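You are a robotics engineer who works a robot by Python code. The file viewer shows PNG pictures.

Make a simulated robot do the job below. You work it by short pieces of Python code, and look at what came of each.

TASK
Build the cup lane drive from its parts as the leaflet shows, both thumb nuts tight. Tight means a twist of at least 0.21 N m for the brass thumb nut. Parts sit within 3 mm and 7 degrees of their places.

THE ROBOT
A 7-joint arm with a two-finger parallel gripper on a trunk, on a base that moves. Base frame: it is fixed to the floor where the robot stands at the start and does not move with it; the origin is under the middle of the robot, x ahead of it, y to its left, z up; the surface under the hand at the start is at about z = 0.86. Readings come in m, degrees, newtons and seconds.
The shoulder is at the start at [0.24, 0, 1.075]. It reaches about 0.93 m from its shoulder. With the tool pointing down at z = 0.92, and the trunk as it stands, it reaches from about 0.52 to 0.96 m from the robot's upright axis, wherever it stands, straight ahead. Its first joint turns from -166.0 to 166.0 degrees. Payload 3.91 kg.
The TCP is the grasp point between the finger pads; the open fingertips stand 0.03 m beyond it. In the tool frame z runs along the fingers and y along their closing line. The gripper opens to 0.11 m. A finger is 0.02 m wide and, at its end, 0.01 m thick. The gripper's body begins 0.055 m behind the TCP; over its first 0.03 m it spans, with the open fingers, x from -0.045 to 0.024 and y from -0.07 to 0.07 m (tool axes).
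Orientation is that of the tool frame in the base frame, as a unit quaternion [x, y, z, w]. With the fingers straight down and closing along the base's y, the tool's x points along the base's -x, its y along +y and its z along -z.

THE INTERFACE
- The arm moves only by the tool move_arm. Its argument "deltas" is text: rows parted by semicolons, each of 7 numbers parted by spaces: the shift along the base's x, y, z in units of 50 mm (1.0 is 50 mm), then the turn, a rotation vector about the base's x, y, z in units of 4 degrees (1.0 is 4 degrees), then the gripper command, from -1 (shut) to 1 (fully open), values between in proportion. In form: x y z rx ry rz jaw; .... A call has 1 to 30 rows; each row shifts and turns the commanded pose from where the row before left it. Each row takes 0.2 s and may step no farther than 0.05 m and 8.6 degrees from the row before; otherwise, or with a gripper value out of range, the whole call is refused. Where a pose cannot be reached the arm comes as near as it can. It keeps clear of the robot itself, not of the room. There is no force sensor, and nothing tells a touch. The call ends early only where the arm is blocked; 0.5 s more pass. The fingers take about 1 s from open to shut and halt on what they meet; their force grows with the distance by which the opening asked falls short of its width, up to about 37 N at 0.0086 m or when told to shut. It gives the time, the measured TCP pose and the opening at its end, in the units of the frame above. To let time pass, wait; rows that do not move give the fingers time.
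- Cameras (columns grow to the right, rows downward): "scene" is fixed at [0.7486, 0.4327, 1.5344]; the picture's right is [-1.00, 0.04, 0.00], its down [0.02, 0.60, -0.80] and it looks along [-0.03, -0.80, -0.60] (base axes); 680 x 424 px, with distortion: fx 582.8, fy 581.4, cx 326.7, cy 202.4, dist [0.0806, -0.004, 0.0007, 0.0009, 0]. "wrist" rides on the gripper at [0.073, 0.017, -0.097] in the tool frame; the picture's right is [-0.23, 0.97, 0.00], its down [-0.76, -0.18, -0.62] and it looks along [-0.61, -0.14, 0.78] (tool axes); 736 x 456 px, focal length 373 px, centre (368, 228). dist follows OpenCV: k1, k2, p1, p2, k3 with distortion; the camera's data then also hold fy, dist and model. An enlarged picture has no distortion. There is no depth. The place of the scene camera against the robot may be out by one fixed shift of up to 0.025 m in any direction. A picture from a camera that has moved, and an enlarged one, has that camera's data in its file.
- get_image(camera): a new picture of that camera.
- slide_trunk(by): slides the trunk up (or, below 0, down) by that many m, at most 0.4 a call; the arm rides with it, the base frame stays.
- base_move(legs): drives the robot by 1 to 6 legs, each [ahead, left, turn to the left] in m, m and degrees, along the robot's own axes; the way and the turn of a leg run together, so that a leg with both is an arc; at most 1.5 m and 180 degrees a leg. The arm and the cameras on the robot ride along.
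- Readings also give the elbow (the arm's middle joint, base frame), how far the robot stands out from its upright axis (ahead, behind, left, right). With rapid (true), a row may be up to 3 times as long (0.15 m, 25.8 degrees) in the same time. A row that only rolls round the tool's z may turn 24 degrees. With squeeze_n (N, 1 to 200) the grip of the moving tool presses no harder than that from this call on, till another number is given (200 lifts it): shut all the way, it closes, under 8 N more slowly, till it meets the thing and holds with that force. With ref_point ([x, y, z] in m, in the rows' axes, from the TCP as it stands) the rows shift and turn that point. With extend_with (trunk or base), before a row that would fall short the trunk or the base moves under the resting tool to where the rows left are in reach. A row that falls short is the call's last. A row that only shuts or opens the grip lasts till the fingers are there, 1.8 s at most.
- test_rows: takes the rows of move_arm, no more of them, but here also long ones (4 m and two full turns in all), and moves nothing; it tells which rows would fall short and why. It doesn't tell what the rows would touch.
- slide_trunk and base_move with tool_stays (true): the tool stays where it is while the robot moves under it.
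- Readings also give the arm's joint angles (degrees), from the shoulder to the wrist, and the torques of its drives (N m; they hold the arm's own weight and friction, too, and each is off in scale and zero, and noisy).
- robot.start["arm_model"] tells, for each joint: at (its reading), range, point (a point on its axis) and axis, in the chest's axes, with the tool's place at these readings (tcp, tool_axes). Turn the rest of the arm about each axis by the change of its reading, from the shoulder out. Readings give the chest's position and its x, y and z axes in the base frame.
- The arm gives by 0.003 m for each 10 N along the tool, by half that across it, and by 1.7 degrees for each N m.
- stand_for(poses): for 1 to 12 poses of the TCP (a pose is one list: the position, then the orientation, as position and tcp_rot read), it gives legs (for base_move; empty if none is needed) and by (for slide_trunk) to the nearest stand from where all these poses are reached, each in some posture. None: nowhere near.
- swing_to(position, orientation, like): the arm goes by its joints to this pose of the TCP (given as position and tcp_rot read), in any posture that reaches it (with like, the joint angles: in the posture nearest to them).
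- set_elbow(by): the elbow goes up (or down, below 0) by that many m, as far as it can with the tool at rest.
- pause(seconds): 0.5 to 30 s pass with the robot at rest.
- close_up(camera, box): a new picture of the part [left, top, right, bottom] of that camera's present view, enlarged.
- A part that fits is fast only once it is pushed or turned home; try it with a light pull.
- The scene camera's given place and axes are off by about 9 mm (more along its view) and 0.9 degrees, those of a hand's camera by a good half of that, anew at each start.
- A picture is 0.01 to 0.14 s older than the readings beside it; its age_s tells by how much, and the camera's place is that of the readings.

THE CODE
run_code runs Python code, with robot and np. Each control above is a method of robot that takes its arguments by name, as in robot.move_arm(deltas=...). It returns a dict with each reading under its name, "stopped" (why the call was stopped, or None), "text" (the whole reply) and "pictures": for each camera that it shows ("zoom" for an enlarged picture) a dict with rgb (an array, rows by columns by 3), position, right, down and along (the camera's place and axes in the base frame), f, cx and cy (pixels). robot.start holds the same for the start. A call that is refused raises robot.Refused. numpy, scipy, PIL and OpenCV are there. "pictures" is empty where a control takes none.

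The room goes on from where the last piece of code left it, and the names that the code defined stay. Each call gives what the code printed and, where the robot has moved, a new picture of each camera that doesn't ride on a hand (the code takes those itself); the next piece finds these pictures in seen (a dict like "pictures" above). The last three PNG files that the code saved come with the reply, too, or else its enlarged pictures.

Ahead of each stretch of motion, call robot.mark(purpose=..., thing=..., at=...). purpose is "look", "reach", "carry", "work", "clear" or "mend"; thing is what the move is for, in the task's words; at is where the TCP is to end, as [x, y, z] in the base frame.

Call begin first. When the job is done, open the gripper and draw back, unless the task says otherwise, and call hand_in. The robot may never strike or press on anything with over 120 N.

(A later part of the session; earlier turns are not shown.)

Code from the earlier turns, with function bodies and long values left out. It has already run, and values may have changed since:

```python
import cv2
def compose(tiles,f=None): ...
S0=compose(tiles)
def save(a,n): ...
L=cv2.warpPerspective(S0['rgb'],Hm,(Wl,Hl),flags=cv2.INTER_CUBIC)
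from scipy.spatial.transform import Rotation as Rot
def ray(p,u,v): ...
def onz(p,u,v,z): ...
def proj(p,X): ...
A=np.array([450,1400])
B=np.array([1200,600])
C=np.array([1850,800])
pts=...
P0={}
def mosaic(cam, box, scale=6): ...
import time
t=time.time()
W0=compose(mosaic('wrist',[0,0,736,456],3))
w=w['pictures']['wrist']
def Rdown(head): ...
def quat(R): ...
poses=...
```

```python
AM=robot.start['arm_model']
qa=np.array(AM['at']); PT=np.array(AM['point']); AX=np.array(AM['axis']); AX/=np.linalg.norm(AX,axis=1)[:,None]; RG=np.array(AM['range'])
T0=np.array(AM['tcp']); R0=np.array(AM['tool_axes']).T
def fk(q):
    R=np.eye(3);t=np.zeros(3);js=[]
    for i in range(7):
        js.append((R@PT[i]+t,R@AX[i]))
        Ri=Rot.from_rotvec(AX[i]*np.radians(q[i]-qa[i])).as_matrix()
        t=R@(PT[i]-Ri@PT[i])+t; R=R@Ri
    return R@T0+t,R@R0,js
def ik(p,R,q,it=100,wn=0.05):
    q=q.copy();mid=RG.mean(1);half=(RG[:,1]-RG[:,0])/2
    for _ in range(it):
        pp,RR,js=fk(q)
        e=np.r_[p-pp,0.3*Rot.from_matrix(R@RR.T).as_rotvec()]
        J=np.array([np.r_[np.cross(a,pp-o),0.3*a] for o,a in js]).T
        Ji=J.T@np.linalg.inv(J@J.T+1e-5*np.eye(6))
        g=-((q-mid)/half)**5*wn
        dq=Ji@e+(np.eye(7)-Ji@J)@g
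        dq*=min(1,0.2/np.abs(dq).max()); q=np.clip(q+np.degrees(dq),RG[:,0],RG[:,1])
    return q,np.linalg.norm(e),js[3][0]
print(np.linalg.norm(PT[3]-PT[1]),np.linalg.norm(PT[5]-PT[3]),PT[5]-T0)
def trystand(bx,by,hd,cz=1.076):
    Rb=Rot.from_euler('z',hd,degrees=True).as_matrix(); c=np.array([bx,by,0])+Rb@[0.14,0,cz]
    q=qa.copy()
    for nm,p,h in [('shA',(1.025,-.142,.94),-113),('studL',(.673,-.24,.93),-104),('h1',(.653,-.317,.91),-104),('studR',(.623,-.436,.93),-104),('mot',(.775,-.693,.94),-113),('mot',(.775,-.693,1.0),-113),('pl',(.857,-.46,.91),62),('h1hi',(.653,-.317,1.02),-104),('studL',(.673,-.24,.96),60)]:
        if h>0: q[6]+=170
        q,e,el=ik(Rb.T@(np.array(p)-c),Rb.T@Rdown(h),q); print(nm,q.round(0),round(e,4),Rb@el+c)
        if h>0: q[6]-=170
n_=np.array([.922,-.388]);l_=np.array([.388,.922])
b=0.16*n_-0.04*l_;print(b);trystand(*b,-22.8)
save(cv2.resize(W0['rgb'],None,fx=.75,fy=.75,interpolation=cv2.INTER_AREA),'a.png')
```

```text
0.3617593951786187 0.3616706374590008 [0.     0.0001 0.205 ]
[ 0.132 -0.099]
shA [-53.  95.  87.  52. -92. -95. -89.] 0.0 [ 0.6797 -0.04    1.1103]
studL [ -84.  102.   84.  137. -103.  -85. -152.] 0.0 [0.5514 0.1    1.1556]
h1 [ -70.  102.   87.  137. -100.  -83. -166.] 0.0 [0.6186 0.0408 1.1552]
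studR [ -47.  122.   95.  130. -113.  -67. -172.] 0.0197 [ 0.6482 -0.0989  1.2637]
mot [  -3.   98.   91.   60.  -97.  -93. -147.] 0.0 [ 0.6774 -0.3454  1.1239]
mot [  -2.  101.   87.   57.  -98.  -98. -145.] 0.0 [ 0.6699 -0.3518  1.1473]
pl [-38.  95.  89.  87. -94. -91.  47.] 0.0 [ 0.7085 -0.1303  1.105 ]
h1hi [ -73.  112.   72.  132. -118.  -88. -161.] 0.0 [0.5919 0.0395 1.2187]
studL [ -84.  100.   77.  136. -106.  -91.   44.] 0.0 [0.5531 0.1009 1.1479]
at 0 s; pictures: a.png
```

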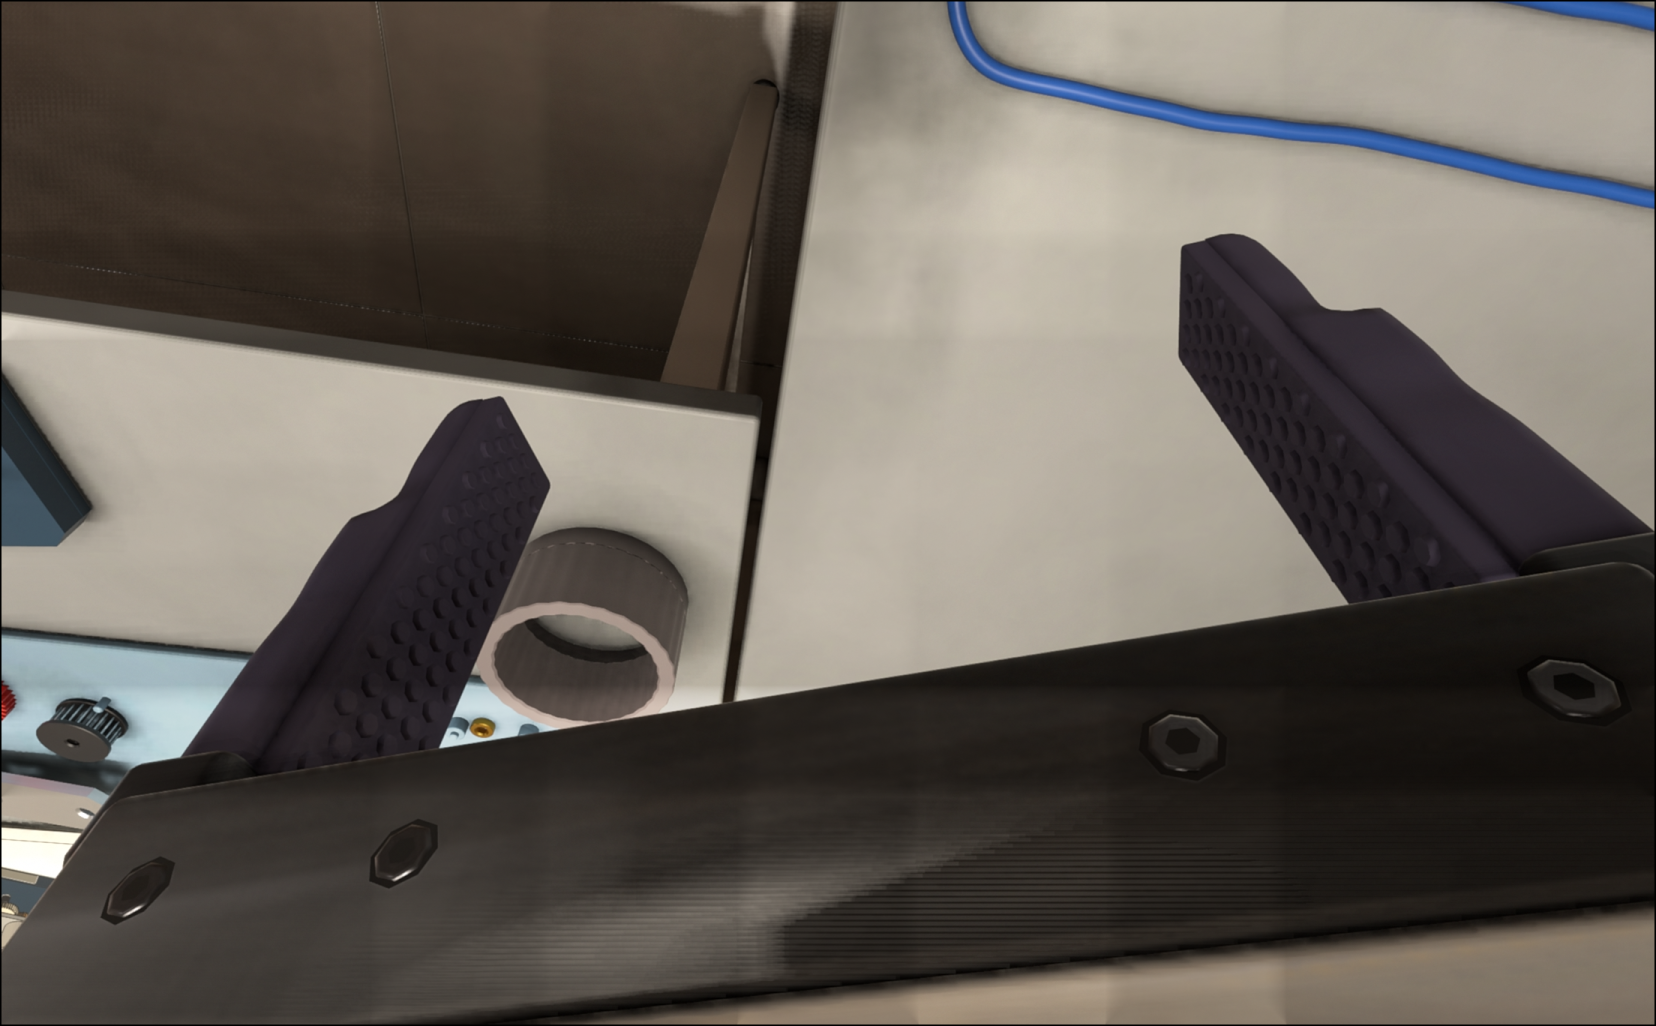

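```python
b=0.18*n_-0.085*l_; th=np.radians(-22.8)
M=np.array([[np.sin(th),np.cos(th)-1],[1-np.cos(th),np.sin(th)]])/th
al=np.linalg.solve(M,b); print(b,al)
LOG=[]
def show(r):
    LOG.append({k:v for k,v in r.items() if k!='pictures'})
    print('t',r['clock'],'pos',r['position'],'rot',r['tcp_rot'],'gap',r['finger_gap'],'stopped',r['stopped'],'\n q',r['joint angles'],'tau',r['joint torques'],'elbow',r['elbow'],'chest',r['chest position'])
robot.mark(purpose='reach',thing='long shaft',at=[0.80,-0.24,1.16])
r=robot.base_move(legs=[[float(al[0]),float(al[1]),-22.8]]); print(r['text']); show(r)
W1=compose(mosaic('wrist',[0,0,736,340],3))
r=robot.slide_trunk(by=0.075); print(r['text']); show(r)
W2=compose(mosaic('wrist',[0,0,736,340],3))
def sm(a,s): return cv2.resize(a,None,fx=s,fy=s,interpolation=cv2.INTER_AREA if s<1 else cv2.INTER_CUBIC)
save(sm(W1['rgb'],.75),'a.png');save(sm(W2['rgb'],.75),'b.png')
for w in (W1,W2): print({k:v for k,v in w.items() if k!='rgb'})
```

```text
[ 0.133  -0.1482] [ 0.1607 -0.1198]
clock: 1.9
position: [0.7717, -0.2361, 1.0818]
tcp_rot: [0.197, 0.98, 0.0, 0.001]
finger_gap: 0.11
joint angles: [-81.4, 104.0, 66.8, 110.7, -112.1, -105.7, -35.4]
joint torques: [0.61, 14.75, -8.42, -2.74, 0.07, 0.19, 0.13]
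elbow: [0.5624, 0.0367, 1.1765]
trunk travel left (down, up): [-0.59, 0.092]
robot x, y, heading: [0.1327, -0.1502, -22.9]
stands out: [0.673, 0.34, 0.408, 0.34]
chest position: [0.2627, -0.203, 1.0757]
chest axes: [[0.9229, -0.385, -0.0003], [0.385, 0.9229, 0.0003], [0.0001, -0.0004, 1.0]]
t 1.9 pos [0.7717, -0.2361, 1.0818] rot [0.197, 0.98, 0.0, 0.001] gap 0.11 stopped None 
 q [-81.4, 104.0, 66.8, 110.7, -112.1, -105.7, -35.4] tau [0.61, 14.75, -8.42, -2.74, 0.07, 0.19, 0.13] elbow [0.5624, 0.0367, 1.1765] chest [0.2627, -0.203, 1.0757]
clock: 3.4
position: [0.7732, -0.2352, 1.1552]
tcp_rot: [0.197, 0.98, 0.0, 0.001]
finger_gap: 0.11
joint angles: [-81.4, 104.1, 66.9, 110.7, -112.1, -105.7, -35.3]
joint torques: [0.92, 15.75, -8.83, -3.18, 0.0, 0.11, 0.19]
elbow: [0.5639, 0.0393, 1.25]
trunk travel left (down, up): [-0.665, 0.017]
robot x, y, heading: [0.133, -0.1506, -23.0]
stands out: [0.673, 0.34, 0.409, 0.34]
chest position: [0.2621, -0.2027, 1.1485]
chest axes: [[0.9228, -0.3852, -0.0002], [0.3852, 0.9228, -0.0001], [0.0003, 0.0, 1.0]]
t 3.4 pos [0.7732, -0.2352, 1.1552] rot [0.197, 0.98, 0.0, 0.001] gap 0.11 stopped None 
 q [-81.4, 104.1, 66.9, 110.7, -112.1, -105.7, -35.3] tau [0.92, 15.75, -8.83, -3.18, 0.0, 0.11, 0.19] elbow [0.5639, 0.0393, 1.25] chest [0.2621, -0.2027, 1.1485]
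{'position': array([ 0.7115, -0.1913,  1.1794]), 'right': array([ 0.5836,  0.8121, -0.0006]), 'down': array([ 0.6347, -0.4557,  0.6241]), 'along': array([ 0.5065, -0.3646, -0.7814]), 'f': np.float64(1118.1), 'cx': np.float64(1104.0), 'cy': np.float64(684.0), 'age_s': 0.069}
{'position': array([ 0.7125, -0.1914,  1.2526]), 'right': array([ 0.5851,  0.8109, -0.0021]), 'down': array([ 0.6349, -0.4565,  0.6233]), 'along': array([ 0.5044, -0.366 , -0.782 ]), 'f': np.float64(1118.1), 'cx': np.float64(1104.0), 'cy': np.float64(684.0), 'age_s': 0.083}
at 3 s; pictures: scene, a.png, b.png
```

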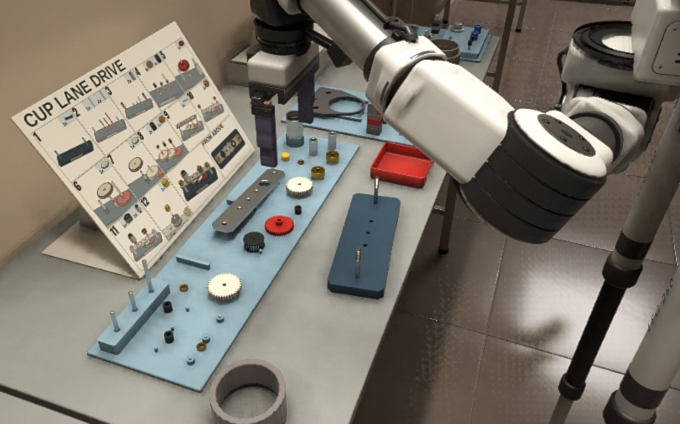

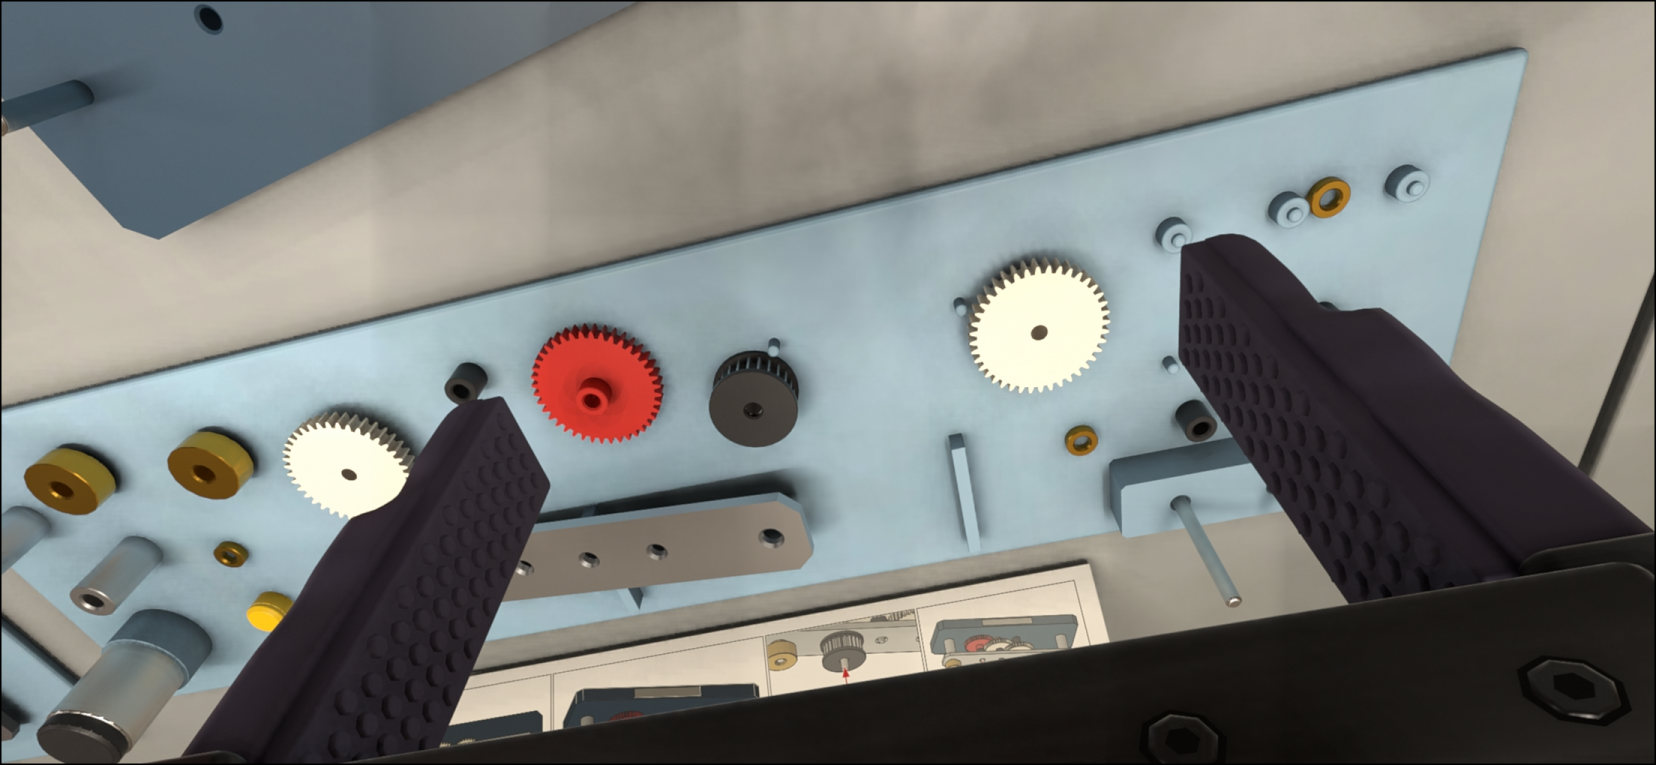

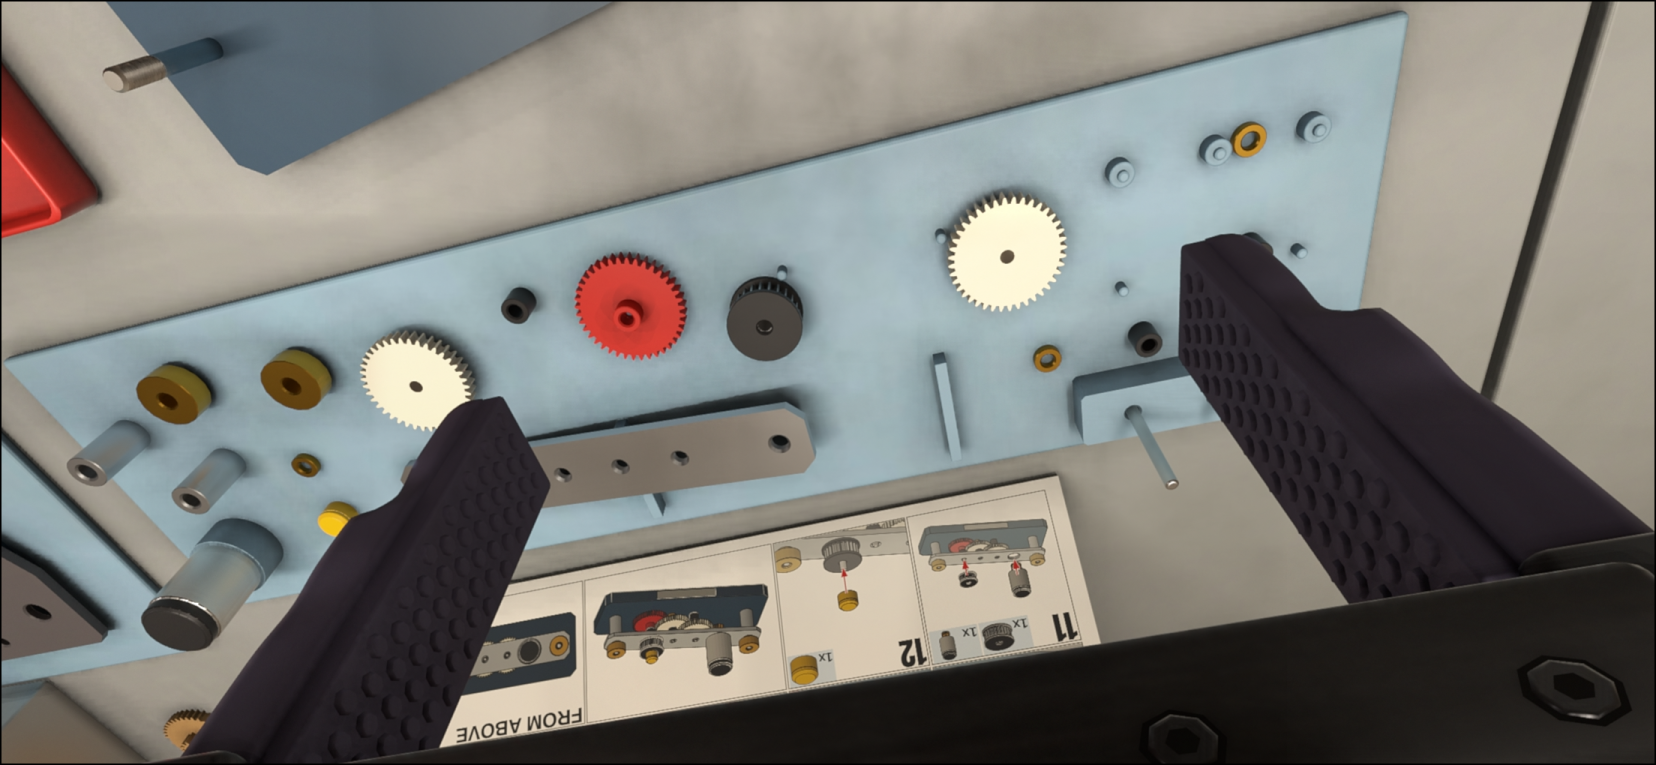

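```python
def zoom(cam,u,v,s=6):
    W,H=(680,424) if cam=='scene' else (736,456)
    tw,th=W/s,H/s
    x=min(max(u-tw/2,0),W-tw);y=min(max(v-th/2,0),H-th)
    return robot.close_up(camera=cam,box=[float(x),float(y),float(x+tw),float(y+th)])['pictures']['zoom']
FL=zoom('wrist',230,200);FR=zoom('wrist',535,132)
def gam(a,g=0.6): return (255*(a/255.)**g).astype(np.uint8)
save(sm(gam(FL['rgb']),2),'a.png');save(sm(gam(FR['rgb']),2),'b.png')
for w in (FL,FR): print({k:v for k,v in w.items() if k!='rgb'})
```

```text
{'position': array([ 0.7125, -0.1914,  1.2526]), 'right': array([ 0.5851,  0.8109, -0.0021]), 'down': array([ 0.6349, -0.4565,  0.6233]), 'along': array([ 0.5044, -0.366 , -0.782 ]), 'f': 2236.3, 'cx': 1196.0, 'cy': 396.0, 'age_s': 0.083}
{'position': array([ 0.7125, -0.1914,  1.2526]), 'right': array([ 0.5851,  0.8109, -0.0021]), 'down': array([ 0.6349, -0.4565,  0.6233]), 'along': array([ 0.5044, -0.366 , -0.782 ]), 'f': 2236.3, 'cx': -634.0, 'cy': 804.0, 'age_s': 0.083}
at 3 s; pictures: a.png, b.png
```

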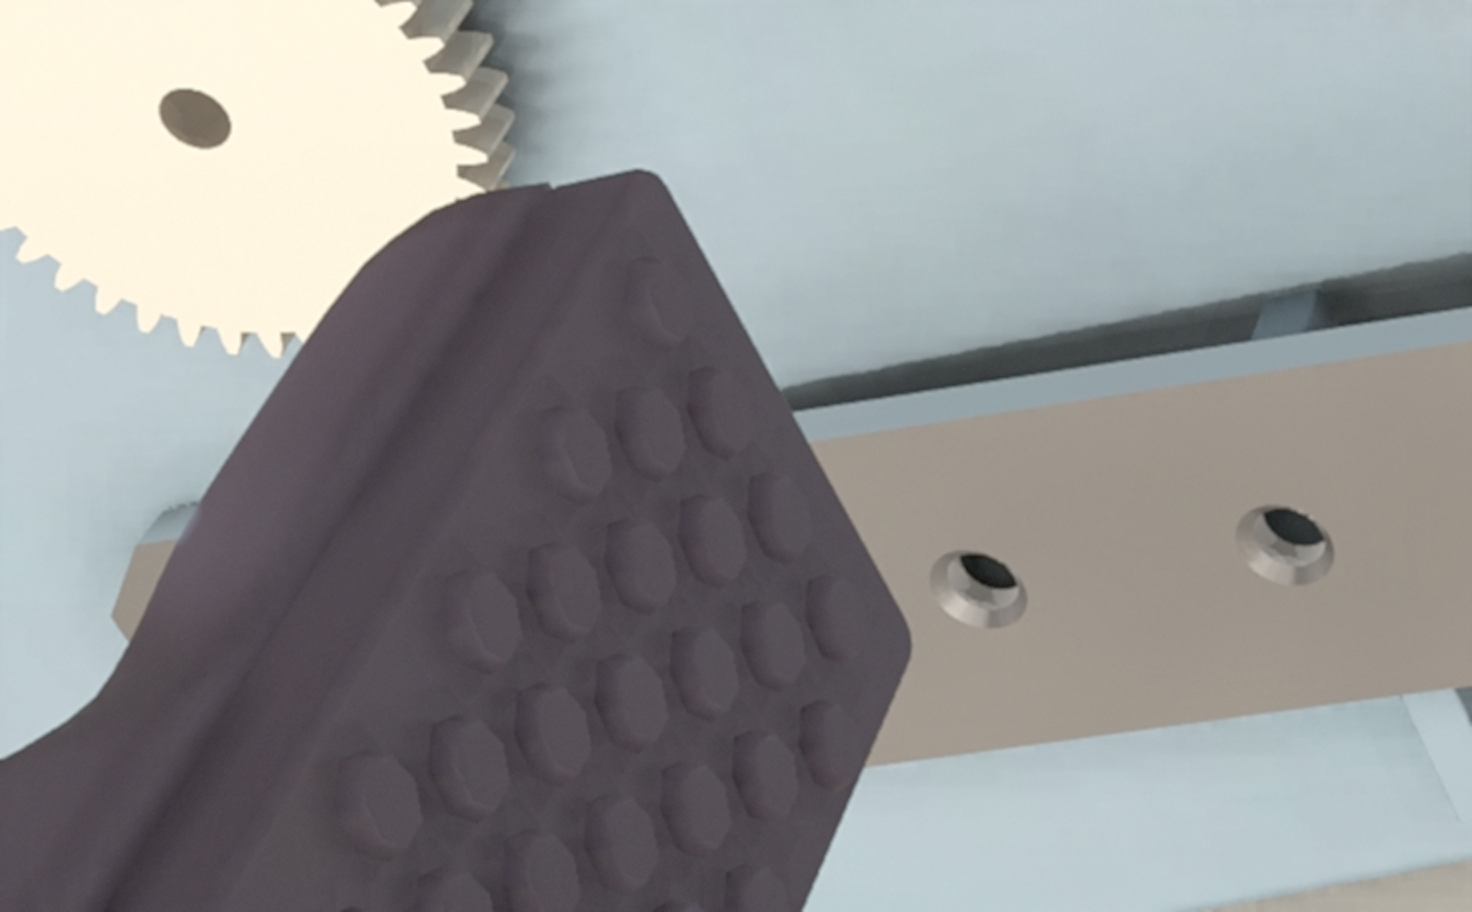

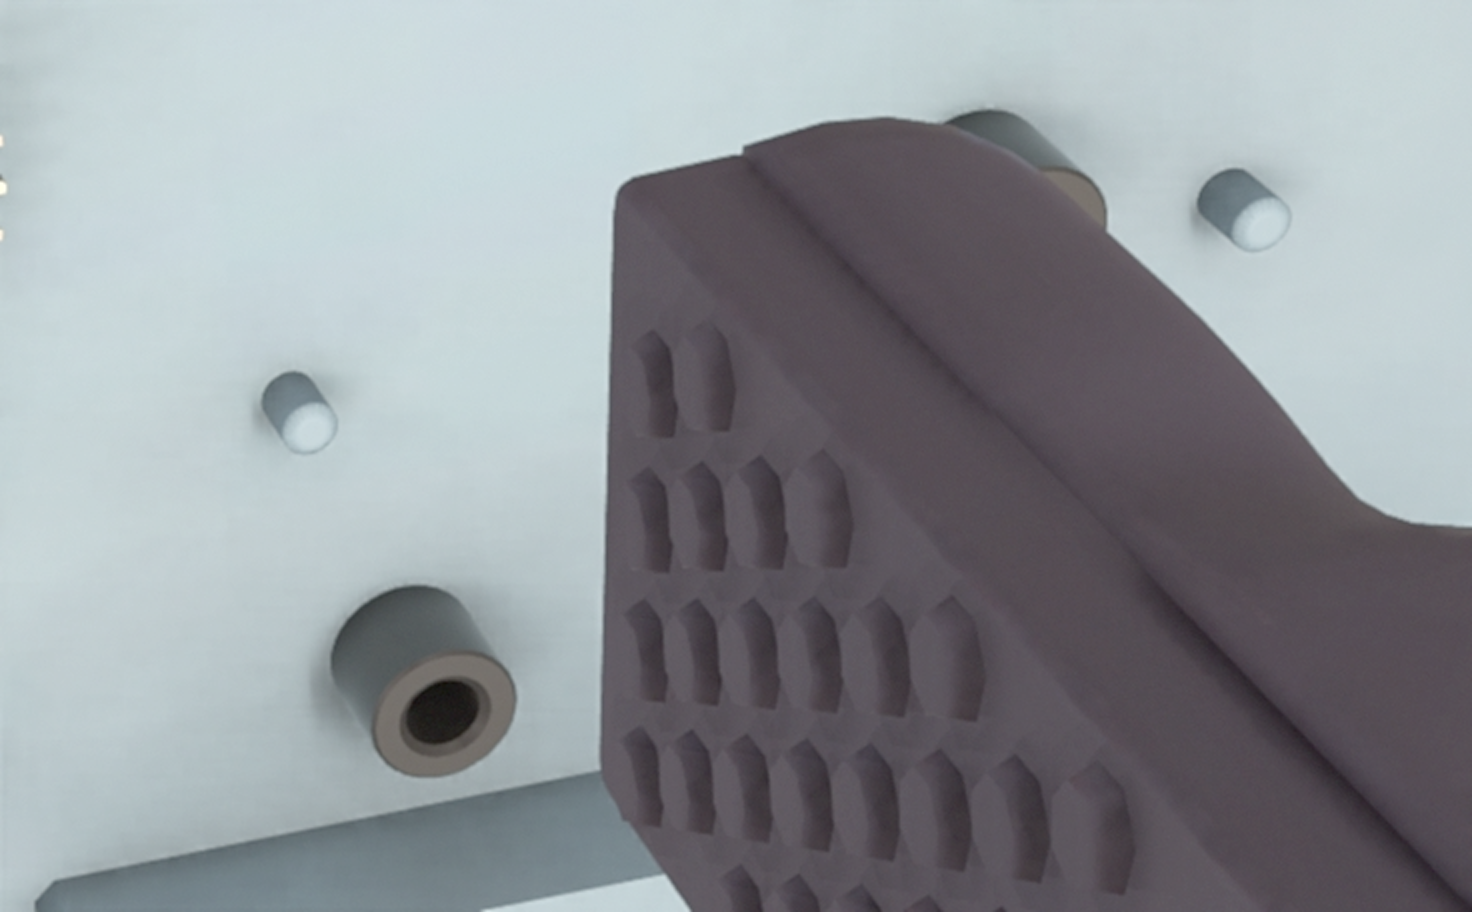

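```python
from scipy.optimize import least_squares
def camR(p): 
    M=np.column_stack([p['right'],p['down'],p['along']]); u,s,vt=np.linalg.svd(M); return u@vt
# nominal hand-eye from start picture (tool at heading 180)
print(Rdown(180).T@camR(W0), Rdown(157.25).T@camR(W1))
HEp0=np.array([0.073,0.017,-0.097])
al_=-HEp0/np.linalg.norm(HEp0)
rt=np.array([-al_[1],al_[0],0]);rt/=-np.linalg.norm(rt)
print(al_,rt)
HER0=camR({'right':np.array([-0.2268,0.9739,0]),'along':np.array([-0.6072,-0.1414,0.7818]),'down':np.cross([-0.6072,-0.1414,0.7818],[-0.2268,0.9739,0])})
print(HER0)
def nrm(p,u,v): return np.array([(u-p['cx'])/p['f'],(v-p['cy'])/p['f']])
FC=[(nrm(FL,654/2,166/2),1,-1),(nrm(FL,917/2,645/2),-1,-1),(nrm(FR,616/2,182/2),1,1),(nrm(FR,601/2,782/2),-1,1)]
for n,sx,sy in FC:
    d=HER0@np.r_[n,1]; print(HEp0+d*(sy*0.055-HEp0[1])/d[1])
```

```text
[[-0.2252 -0.762  -0.6072]
 [ 0.9743 -0.1744 -0.1425]
 [ 0.0026 -0.6237  0.7817]] [[-0.2242 -0.7616 -0.6081]
 [ 0.9746 -0.1748 -0.1404]
 [ 0.0006 -0.6241  0.7814]]
[-0.5955 -0.1387  0.7913] [-0.2268  0.9739 -0.    ]
[[-0.2268 -0.7615 -0.6072]
 [ 0.9739 -0.1773 -0.1414]
 [-0.     -0.6235  0.7818]]
[ 0.013  -0.055   0.0294]
[-0.007  -0.055   0.0295]
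[0.0193 0.055  0.0175]
[0.0015 0.055  0.0173]
at 3 s; pictures: none, as the robot has not moved
```

```python
PICS={'S0':S0,'W0':W0,'W1':W1,'W2':W2}
OBS={}
def addobs(pn,name,uv,s=1.5,scale=1,pic=None):
    p=pic if pic is not None else PICS[pn]
    OBS[(pn,name)]=(nrm(p,uv[0]/scale,uv[1]/scale),s/p['f'])
for k,uv in dict(h3=(208,18),cFRl=(158,239),cFRe=(124,227),n2=(61,490),n1=(204,475),w2=(348,474),bk3=(461,390),red=(591,400),pul=(753,410),w1=(1039,332),br1=(1081,441),br2=(1330,197),bk1=(1200,428),shL=(1234,602),br3=(229,555),p1=(93,600),mot=(81,744),plA=(772,537),pl3=(656,551),pl2=(589,559),peg1=(1177,240),peg2=(1293,214),peg3=(1413,187),leaf=(1075,580)).items(): addobs('W1',k,uv,2,.75)
for k,uv in dict(stR=(113,80),cFRl=(267,174),cFRe=(239,164),n2=(167,401),n1=(290,385),w2=(416,386),bk3=(515,309),red=(627,318),pul=(765,327),w1=(1007,257),br1=(1047,359),br2=(1250,139),bk1=(1148,343),shL=(1172,484),br3=(305,465),cap=(334,523),p1=(189,498),p2=(86,470),mot=(177,627),plA=(779,443),pl3=(680,457),pl2=(620,465),pl1=(563,474),peg1=(1122,175),peg2=(1219,153),peg3=(1317,128),leaf=(1046,490)).items(): addobs('W2',k,uv,2,.75)
for k,uv in dict(br2=(483,729),pul=(73,743)).items(): addobs('W0',k,uv,2,.75)
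sp={k:pts[k][0] for k in 'h3 n2 n1 w2 bk3 red pul w1 br1 br2 bk1 br3 cap p1 p2 mot plA'.split()}
sp.update(peg1=A+[844,489],peg2=A+[761,608],peg3=A+[672,735],shL=A+[396,158],cFRe=C+[271,353],cFRl=C+[241,365],stR=C+[385,257],pl3=B+[210,644],pl2=B+[262,591],pl1=B+[314,540],leaf=np.array([830,1621]))
for k,uv in sp.items(): addobs('S0',k,uv,2)
def rv(v): return Rot.from_rotvec(v).as_matrix()
def toolmeas(p):
    R=camR(p)@HER0.T; return p['position']-R@HEp0,R
X={}; TP={}; CAL=dict(sc=np.zeros(6),he=np.zeros(6),fw=0.0098,fz=0.03)
def scpose(c=None):
    c=CAL['sc'] if c is None else c
    return S0['position']+c[:3], rv(c[3:])@camR(S0)
def hepose(c=None):
    c=CAL['he'] if c is None else c
    return HEp0+c[:3], rv(c[3:])@HER0
def toolpose(pn,c=None):
    c=TP.get(pn,np.zeros(6)) if c is None else c
    p,R=toolmeas(PICS[pn]); return p+c[:3], rv(c[3:])@R
def campose(pn):
    if pn[0]=='S': return scpose()
    p,R=toolpose(pn);hp,hR=hepose(); return p+R@hp,R@hR
def tri(name):
    Am=np.zeros((3,3));bm=np.zeros(3)
    for (pn,k),(n,s) in OBS.items():
        if k==name:
            c,R=campose(pn);d=R@np.r_[n,1];d/=np.linalg.norm(d);Pm=np.eye(3)-np.outer(d,d);Am+=Pm;bm+=Pm@c
    return np.linalg.solve(Am,bm)
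EXTRA=[]   # functions X-> residual list
def BA(verbose=True):
    from collections import Counter
    cnt=Counter(k for _,k in OBS); names=[k for k in cnt if cnt[k]>=2 or k in X]
    for k in names:
        if k not in X: X[k]=tri(k)
    wn=sorted({pn for pn,_ in OBS if pn[0]!='S'})
    ix={k:i for i,k in enumerate(names)}
    per={pn:[(k,)+OBS[(q,k)] for (q,k) in OBS if q==pn and k in ix] for pn in {pn for pn,_ in OBS}}
    per={pn:(np.array([ix[a[0]] for a in v]),np.array([a[1] for a in v]),np.array([a[2] for a in v]),[a[0] for a in v]) for pn,v in per.items() if v}
    tm={pn:toolmeas(PICS[pn]) for pn in wn}
    x0=np.r_[CAL['sc'],CAL['he'],CAL['fw'],CAL['fz'],np.concatenate([TP.get(p,np.zeros(6)) for p in wn]),np.concatenate([X[k] for k in names])]
    o=14+6*len(wn); Xi=x0[o:].copy()
    def res(x,det=False):
        Pts=x[o:].reshape(-1,3); out=[];D={}
        hp,hR=hepose(x[6:12]); sc=scpose(x[:6])
        out+=[x[:3]/0.012,x[3:6]/0.016,x[6:9]/0.005,x[9:12]/0.009,[(x[12]-0.0098)/0.0005,(x[13]-0.03)/0.0005],(x[o:]-Xi)/0.05]
        for n,sx,sy in FC:
            q=hR.T@(np.array([sx*x[12],sy*0.055,x[13]])-hp); out.append((q[:2]/q[2]-n)/(3/2236))
        for pn,(ii,nn,ss,ks) in per.items():
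            if pn[0]=='S': c,R=sc
            else:
                d=x[14+6*wn.index(pn):][:6]; p,R=tm[pn]; p=p+d[:3];R=rv(d[3:])@R; c,R=p+R@hp,R@hR
                out+=[d[:3]/0.0008,d[3:]/0.0015]
            q=(Pts[ii]-c)@R; e=(q[:,:2]/q[:,2:]-nn)/ss[:,None]; out.append(e.ravel()); D[pn]=dict(zip(ks,e))
        if EXTRA:
            XX={k:Pts[i] for k,i in ix.items()}
            for fn in EXTRA: out.append(fn(XX))
        return D if det else np.concatenate(out)
    s=least_squares(res,x0,loss='soft_l1',f_scale=2,x_scale=0.001)
    x=s.x; CAL.update(sc=x[:6].copy(),he=x[6:12].copy(),fw=x[12],fz=x[13])
    for i,p in enumerate(wn): TP[p]=x[14+6*i:20+6*i].copy()
    for k,i in ix.items(): X[k]=x[o+3*i:o+3*i+3].copy()
    if verbose:
        sg=np.sqrt(np.diag(np.linalg.inv(s.jac.T@s.jac)))
        print('cost',s.cost,'n',len(s.fun)); print('scene mm',x[:3]*1e3,'deg',np.degrees(x[3:6])); print('HE mm',x[6:9]*1e3,'deg',np.degrees(x[9:12]),'sd',sg[6:9]*1e3,np.degrees(sg[9:12]),x[12:14])
        for p in wn: print(p,(TP[p][:3]*1e3).round(2),np.degrees(TP[p][3:]).round(2))
        D=res(x,True); print('outliers',[(pn,k,e.round(1)) for pn in D for k,e in D[pn].items() if np.abs(e).max()>2.5])
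BA()
for k,v in X.items(): print(k,v)
```

```text
cost 10.135012218067518 n 286
scene mm [-3.0351  2.844  -9.6784] deg [-0.1559  0.2271  0.3923]
HE mm [-6.0368 -2.7857  4.6732] deg [-0.2414  0.0813  0.2929] sd [0.7518 0.707  0.6628] [0.226  0.3372 0.1402] [0.0096 0.0299]
W0 [-0.26 -0.29 -0.12] [ 0.01  0.01 -0.04]
W1 [ 0.09  0.25 -0.16] [ 0.01 -0.01 -0.04]
W2 [0.16 0.07 0.42] [-0.01 -0.    0.04]
outliers []
h3 [ 0.6382 -0.3729  0.8786]
cFRl [ 0.6647 -0.4535  0.8778]
cFRe [ 0.6553 -0.4589  0.8782]
n2 [ 0.6976 -0.5943  0.8811]
n1 [ 0.7294 -0.5343  0.8828]
w2 [ 0.7658 -0.4837  0.8836]
bk3 [ 0.768  -0.4138  0.8811]
red [ 0.8012 -0.3734  0.8841]
pul [ 0.842  -0.3232  0.886 ]
w1 [ 0.8797 -0.2152  0.8844]
br1 [ 0.9444 -0.2252  0.8714]
br2 [ 0.9009 -0.1081  0.8717]
bk1 [ 0.9604 -0.1813  0.8803]
shL [ 0.9865 -0.2026  0.9487]
br3 [ 0.7629 -0.5826  0.8724]
p1 [ 0.7367 -0.6223  0.9   ]
mot [ 0.7763 -0.6678  0.9354]
plA [ 0.8939 -0.3547  0.8932]
pl3 [ 0.8729 -0.4047  0.8879]
pl2 [ 0.8599 -0.4357  0.8846]
peg1 [ 0.8808 -0.1586  0.8765]
peg2 [ 0.8963 -0.1217  0.8764]
peg3 [ 0.9115 -0.0851  0.8761]
leaf [ 1.0177 -0.2631  0.8714]
stR [ 0.6254 -0.4261  0.9367]
cap [ 0.7956 -0.6002  0.8779]
p2 [ 0.696  -0.6464  0.9004]
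pl1 [ 0.8463 -0.4656  0.8824]
at 3 s; pictures: none, as the robot has not moved
```

```python
from scipy.spatial.transform import Slerp
p_,R_=toolpose('W2'); print(p_,np.degrees(np.arctan2(R_[1,0],R_[0,0])),R_[:,2])
CMD=dict(p=p_.copy(),R=Rdown(np.degrees(np.arctan2(R_[1,0],R_[0,0]))),gap=0.11)
def jaw(g): return float(np.clip(g/0.055-1,-1,1))
def rows_from(poses):
    p,R=CMD['p'],CMD['R'];rows=[]
    for (pp,RR,g) in poses:
        d=(pp-p)/0.05; w=np.degrees(Rot.from_matrix(RR@R.T).as_rotvec())/4
        rows.append(' '.join('%.5f'%a for a in (*d,*w,jaw(g)))); p,R=pp,RR
    return rows
def send(poses,quiet=False,**kw):
    r=None
    for i in range(0,len(poses),30):
        ch=poses[i:i+30]
        r=robot.move_arm(deltas='; '.join(rows_from(ch)),**kw)
        CMD.update(p=np.array(ch[-1][0],float),R=ch[-1][1],gap=ch[-1][2])
        if r['stopped']: print('STOPPED',r['text']); show(r); raise RuntimeError(r['stopped'])
    Rm=Rot.from_quat(r['tcp_rot']).as_matrix()
    if not quiet:
        show(r); print(' cmd',CMD['p'],'meas-cmd mm',((np.array(r['position'])-CMD['p'])*1e3).round(1),'rot deg',np.degrees(Rot.from_matrix(Rm@CMD['R'].T).as_rotvec()).round(2),'rows',len(poses))
    else: LOG.append({k:v for k,v in r.items() if k!='pictures'})
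    return r
def plan(wps,v=0.04,acc=0.014,wmax=7.5,blend=0.03,vend=None,start=None):
    """wps: list of dict(p,R,gap,v): blended path through waypoints; v in m/row for the leg that ends there"""
    st=start or (CMD['p'],CMD['R'],CMD['gap'])
    P=[np.array(st[0],float)];Rs=[st[1]];G=[st[2]];V=[v];BL=[0]
    for w in wps:
        P.append(np.array(w.get('p',P[-1]),float));Rs.append(w.get('R',Rs[-1]));G.append(w.get('gap',G[-1]));V.append(w.get('v',v));BL.append(w.get('b',blend))
    n=len(P)-1
    ang=[np.degrees(Rot.from_matrix(Rs[i+1]@Rs[i].T).magnitude()) for i in range(n)]
    Ls=[max(np.linalg.norm(P[i+1]-P[i]),ang[i]/wmax*V[i+1],1e-6) for i in range(n)]
    cum=np.r_[0,np.cumsum(Ls)]; S=np.linspace(0,cum[-1],1500)
    def ramp(s,i):  # smoothed max(0,s-cum[i])
        b=0 if i in(0,n) else min(BL[i],Ls[i-1]*(1 if i==1 else .5),Ls[i]*(1 if i==n-1 else .5))
        x=s-cum[i]
        if b<1e-9: return np.maximum(x,0)
        return np.where(x<-b,0,np.where(x>b,x,(x+b)**2/(4*b)))
    def frac(s): return np.array([(ramp(s,i)-ramp(s,i+1))/Ls[i] for i in range(n)])
    vm=np.array(V)[np.clip(np.searchsorted(cum,S,side='left'),1,n)].astype(float)
    ds=S[1]-S[0]; vm[0]=1e-4; vm[-1]=1e-4
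    for i in range(1,len(S)): vm[i]=min(vm[i],np.sqrt(vm[i-1]**2+2*acc*ds))
    for i in range(len(S)-2,-1,-1): vm[i]=min(vm[i],np.sqrt(vm[i+1]**2+2*acc*ds))
    T=np.r_[0,np.cumsum(2*ds/(vm[1:]+vm[:-1]))]; N=max(1,int(np.ceil(T[-1])))
    ss=np.interp(np.arange(1,N+1)/N*T[-1],T,S); F=frac(ss); out=[]
    for j in range(N):
        p=P[0]+sum(F[i,j]*(P[i+1]-P[i]) for i in range(n)); R=Rs[0]
        for i in range(n): R=rv(F[i,j]*Rot.from_matrix(Rs[i+1]@Rs[i].T).as_rotvec())@R
        g=G[0]+sum(F[i,j]*(G[i+1]-G[i]) for i in range(n))
        out.append((p,R,g))
    out[-1]=(P[-1],Rs[-1],G[-1])
    return out
def mark(purpose,thing,at): robot.mark(purpose=purpose,thing=thing,at=[round(float(a),4) for a in at])
HB=76.0
tgt=X['shL']+[0,0,0.055]
ps=plan([dict(p=tgt+[0,0,0.03],R=Rdown(HB),gap=0.032),dict(p=tgt)])
print(len(ps)); print(robot.test_rows(deltas='; '.join(rows_from(ps)))['text'])
mark('reach','long shaft',tgt)
r=send(ps)
def wshot(name,box=(60,0,700,300),s=4):
    PICS[name]=compose(mosaic('wrist',list(box),s)); PICS[name]['cmd']=dict(CMD); return PICS[name]
w=wshot('W3',s=3); save(sm(w['rgb'],.85),'a.png')
```

```text
[ 0.7733 -0.2353  1.156 ] 157.3379902789917 [-0.0014 -0.0016 -1.    ]
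15
every row is in reach
t 8.0 pos [0.9845, -0.2019, 1.004] rot [0.787, 0.617, 0.0, -0.001] gap 0.0321 stopped None 
 q [-60.7, 93.1, 85.6, 68.9, -91.4, -95.3, 72.7] tau [0.43, 21.85, -9.0, -0.6, 0.11, 0.23, 0.17] elbow [0.661, -0.0475, 1.1736] chest [0.264, -0.2017, 1.153]
 cmd [ 0.9865 -0.2026  1.0037] meas-cmd mm [-2.   0.7  0.3] rot deg [0.09 0.07 0.19] rows 15
at 8 s; pictures: scene, a.png
```

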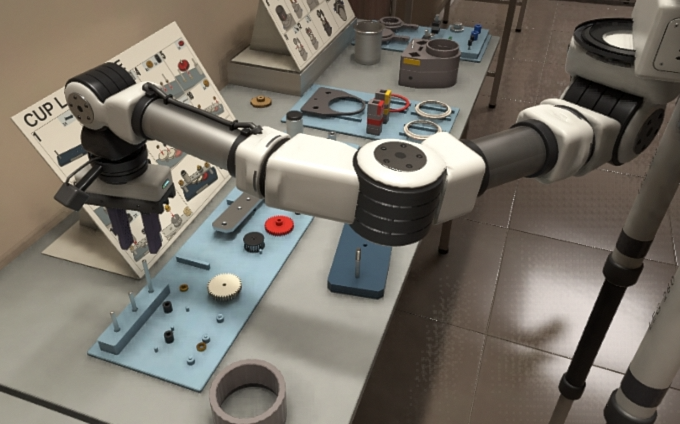

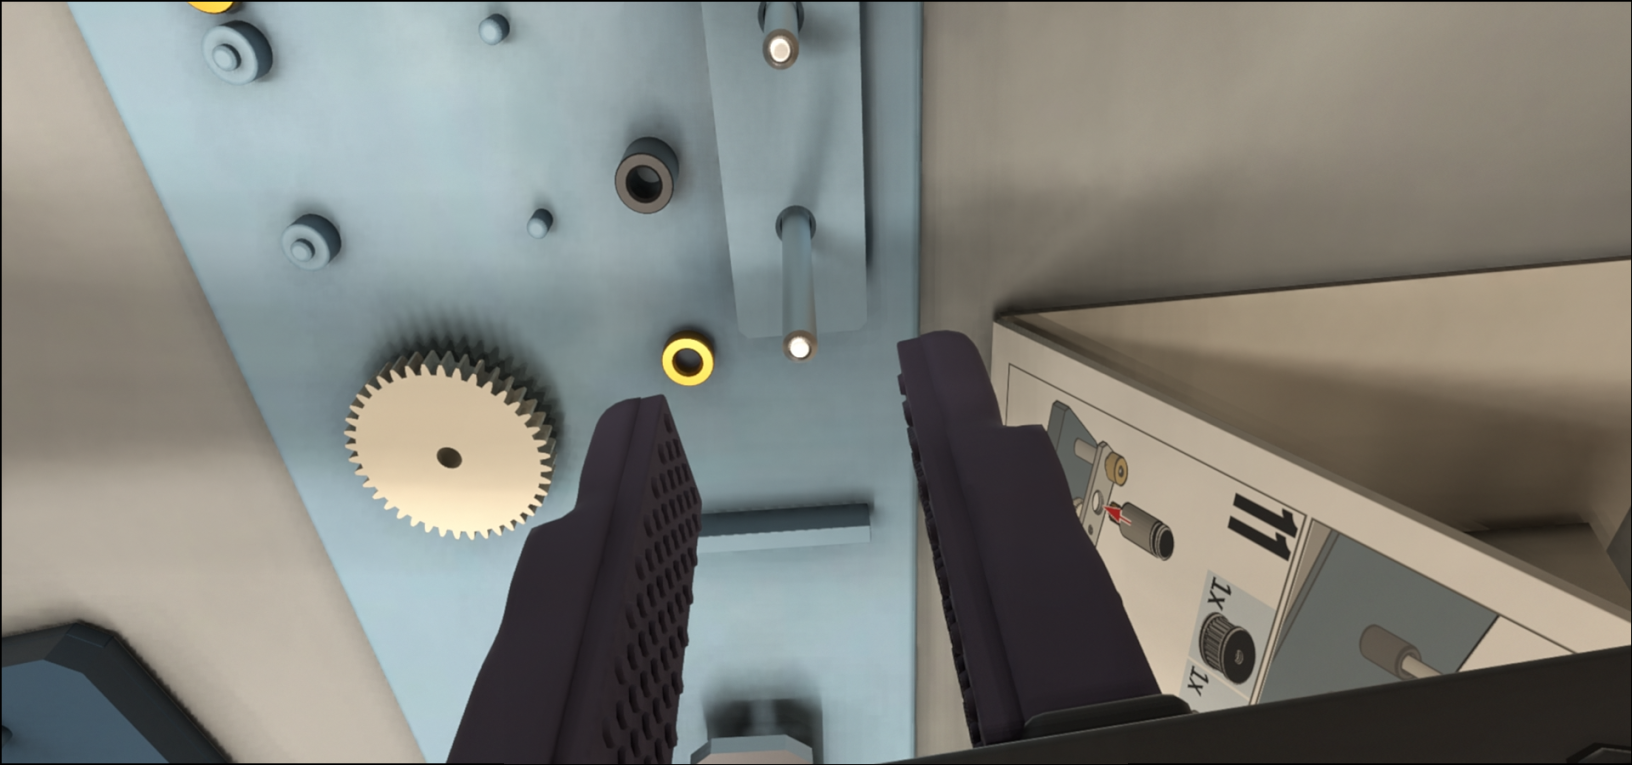

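```python
from scipy.ndimage import map_coordinates, gaussian_filter
from scipy.optimize import minimize
def cproj(pic,pose,Xw):
    q=(np.asarray(Xw,float)-pose[0])@pose[1]
    return np.stack([pic['cx']+pic['f']*q[...,0]/q[...,2],pic['cy']+pic['f']*q[...,1]/q[...,2]],-1)
def cray(pic,pose,uv):
    d=pose[1]@np.r_[nrm(pic,*uv),1]; return d/np.linalg.norm(d)
def conz(pic,pose,uv,z):
    d=cray(pic,pose,uv); return pose[0]+d*(z-pose[0][2])/d[2]
def grads(pic,uv,half,sig=1.0):
    H,W=pic['rgb'].shape[:2]; x0=int(max(0,uv[0]-half));y0=int(max(0,uv[1]-half))
    a=pic['rgb'][y0:int(min(H,uv[1]+half)),x0:int(min(W,uv[0]+half))].astype(np.float32)
    gx=np.stack([gaussian_filter(a[...,c],sig,order=(0,1)) for c in range(3)]);gy=np.stack([gaussian_filter(a[...,c],sig,order=(1,0)) for c in range(3)])
    def g(P,N):
        co=[P[...,1]-y0,P[...,0]-x0]
        return np.stack([map_coordinates(gx[c],co,order=1)*N[...,0]+map_coordinates(gy[c],co,order=1)*N[...,1] for c in range(3)])
    return g
def fitc(pic,pose,c,r,srch=0.001,dr=0.0004,arc=None,axis=(0,0,1),n=72,sig=1.0):
    """fit a circle (normal 'axis') near centre c, radius r; arc=(a0,a1) degrees measured from the direction toward the camera"""
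    c=np.array(c,float); ax=np.array(axis,float);ax/=np.linalg.norm(ax)
    e1=pose[0]-c;e1-=ax*(e1@ax);e1/=np.linalg.norm(e1);e2=np.cross(ax,e1)
    if arc is None: a=np.linspace(0,2*np.pi,n,endpoint=False)
    else: a=np.radians(np.concatenate([np.linspace(u,v,max(6,int(n*(v-u)/360))) for u,v in np.reshape(arc,(-1,2))]))
    U=np.outer(np.cos(a),e1)+np.outer(np.sin(a),e2); Tn=np.outer(-np.sin(a),e1)+np.outer(np.cos(a),e2)
    uv=cproj(pic,pose,c); sc=pic['f']/((c-pose[0])@pose[1][:,2])
    g=grads(pic,uv,(r+srch+dr)*sc*1.6+12,sig)
    t=cproj(pic,pose,c+r*U+1e-5*Tn)-cproj(pic,pose,c+r*U);t/=np.linalg.norm(t,axis=1)[:,None];N=np.c_[t[:,1],-t[:,0]]
    def score(P3):
        P3=np.atleast_2d(P3); W=c+P3[:,0,None,None]*e1+P3[:,1,None,None]*e2+(r+P3[:,2,None,None])*U
        G=g(cproj(pic,pose,W),N); return np.sqrt(np.sqrt((G**2).sum(0))+0.5).mean(-1)
    st=max(0.9/sc,srch/12); xs=np.arange(-srch,srch+1e-9,st); rs=np.linspace(-dr,dr,max(1,min(15,int(2*dr*sc)+1))) if dr>0 else [0]
    Gd=np.array(np.meshgrid(xs,xs,rs)).reshape(3,-1).T; s=score(Gd); b=Gd[np.argmax(s)]
    k=3 if dr>0 else 2
    o=minimize(lambda x:-score(np.r_[x/sc,np.zeros(3-k)])[0],b[:k]*sc,method='Nelder-Mead',options=dict(xatol=.02,fatol=1e-4,initial_simplex=b[:k]*sc+np.vstack([np.zeros(k),np.eye(k)*.7])))
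    b=np.r_[o.x/sc,np.zeros(3-k)]; cc=c+b[0]*e1+b[1]*e2; rr=r+b[2]
    return dict(c=cc,r=rr,uv=cproj(pic,pose,cc),pts=cproj(pic,pose,cc+rr*U),score=-o.fun,pic=pic,rpx=rr*sc)
def sheet(fits,fn='a.png',cell=220,cols=7):
    cells=[]
    for lab,f in fits:
        h=f['rpx']*1.55+6; s=cell/(2*h); M=np.array([[s,0,cell/2-s*f['uv'][0]],[0,s,cell/2-s*f['uv'][1]]])
        im=cv2.warpAffine(gam(f['pic']['rgb'],.75),M,(cell,cell),flags=cv2.INTER_CUBIC)
        for p in list(f['pts'][::2])+[f['uv']]:
            q=M@np.r_[p,1]; cv2.circle(im,(int(q[0]*16),int(q[1]*16)),14,(0,255,0),-1,cv2.LINE_AA,4)
        cv2.putText(im,'%s %.2f'%(lab,f['r']*1e3),(3,14),0,.48,(255,0,255),1,cv2.LINE_AA); cells.append(im)
    cols=min(cols,len(cells))
    while len(cells)%cols: cells.append(np.zeros_like(cells[0]))
    save(np.vstack([np.hstack(cells[i:i+cols]) for i in range(0,len(cells),cols)]),fn)
for k,uv in dict(peg1=(301,250),peg2=(225,57),bk1=(644,182),br1=(688,361),w1=(449,457),shL=(799,347),shB=(780,49)).items(): addobs('W3',k,uv,2,.85)
addobs('S0','shB',A+[316,345],2)
BA()
RAD=dict(w1=3.1,w2=3.1,br1=5.7,br2=5.7,br3=5.7,bk1=5.8,bk2=5.8,bk3=5.8,n1=13.7,n2=13.7,p1=7.6,p2=7.6,pul=16,red=5.8,h3=4.0,plA=5.3,pl3=4.6,pl2=4.6,pl1=4.6,shL=2.2,shB=2.2,mot=14.5,stR=3.0)
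fits=[]
for (pn,k) in OBS:
    if pn in('S0','W3') and k in RAD:
        n,_=OBS[(pn,k)];pic=PICS[pn];pose=campose(pn)
        c=conz(pic,pose,n*pic['f']+[pic['cx'],pic['cy']],X[k][2])
        fits.append((pn+k,fitc(pic,pose,c,RAD[k]/1e3,0.0008,0.0006)))
sheet(fits)
```

```text
cost 9.637321451880421 n 311
scene mm [-5.2139  1.9743 -8.182 ] deg [-0.025   0.0962  0.4743]
HE mm [-5.8574 -3.2141  4.7148] deg [-0.3805  0.0166  0.2221] sd [0.4604 0.4071 0.5949] [0.1314 0.2035 0.0956] [0.0096 0.0299]
W0 [-0.3  -0.44  0.08] [-0.01  0.   -0.05]
W1 [ 0.05  0.46 -0.18] [ 0.03 -0.01 -0.04]
W2 [0.01 0.18 0.44] [0.   0.01 0.04]
W3 [ 0.26 -0.21 -0.29] [-0.01 -0.01  0.01]
outliers []
at 8 s; pictures: a.png
```

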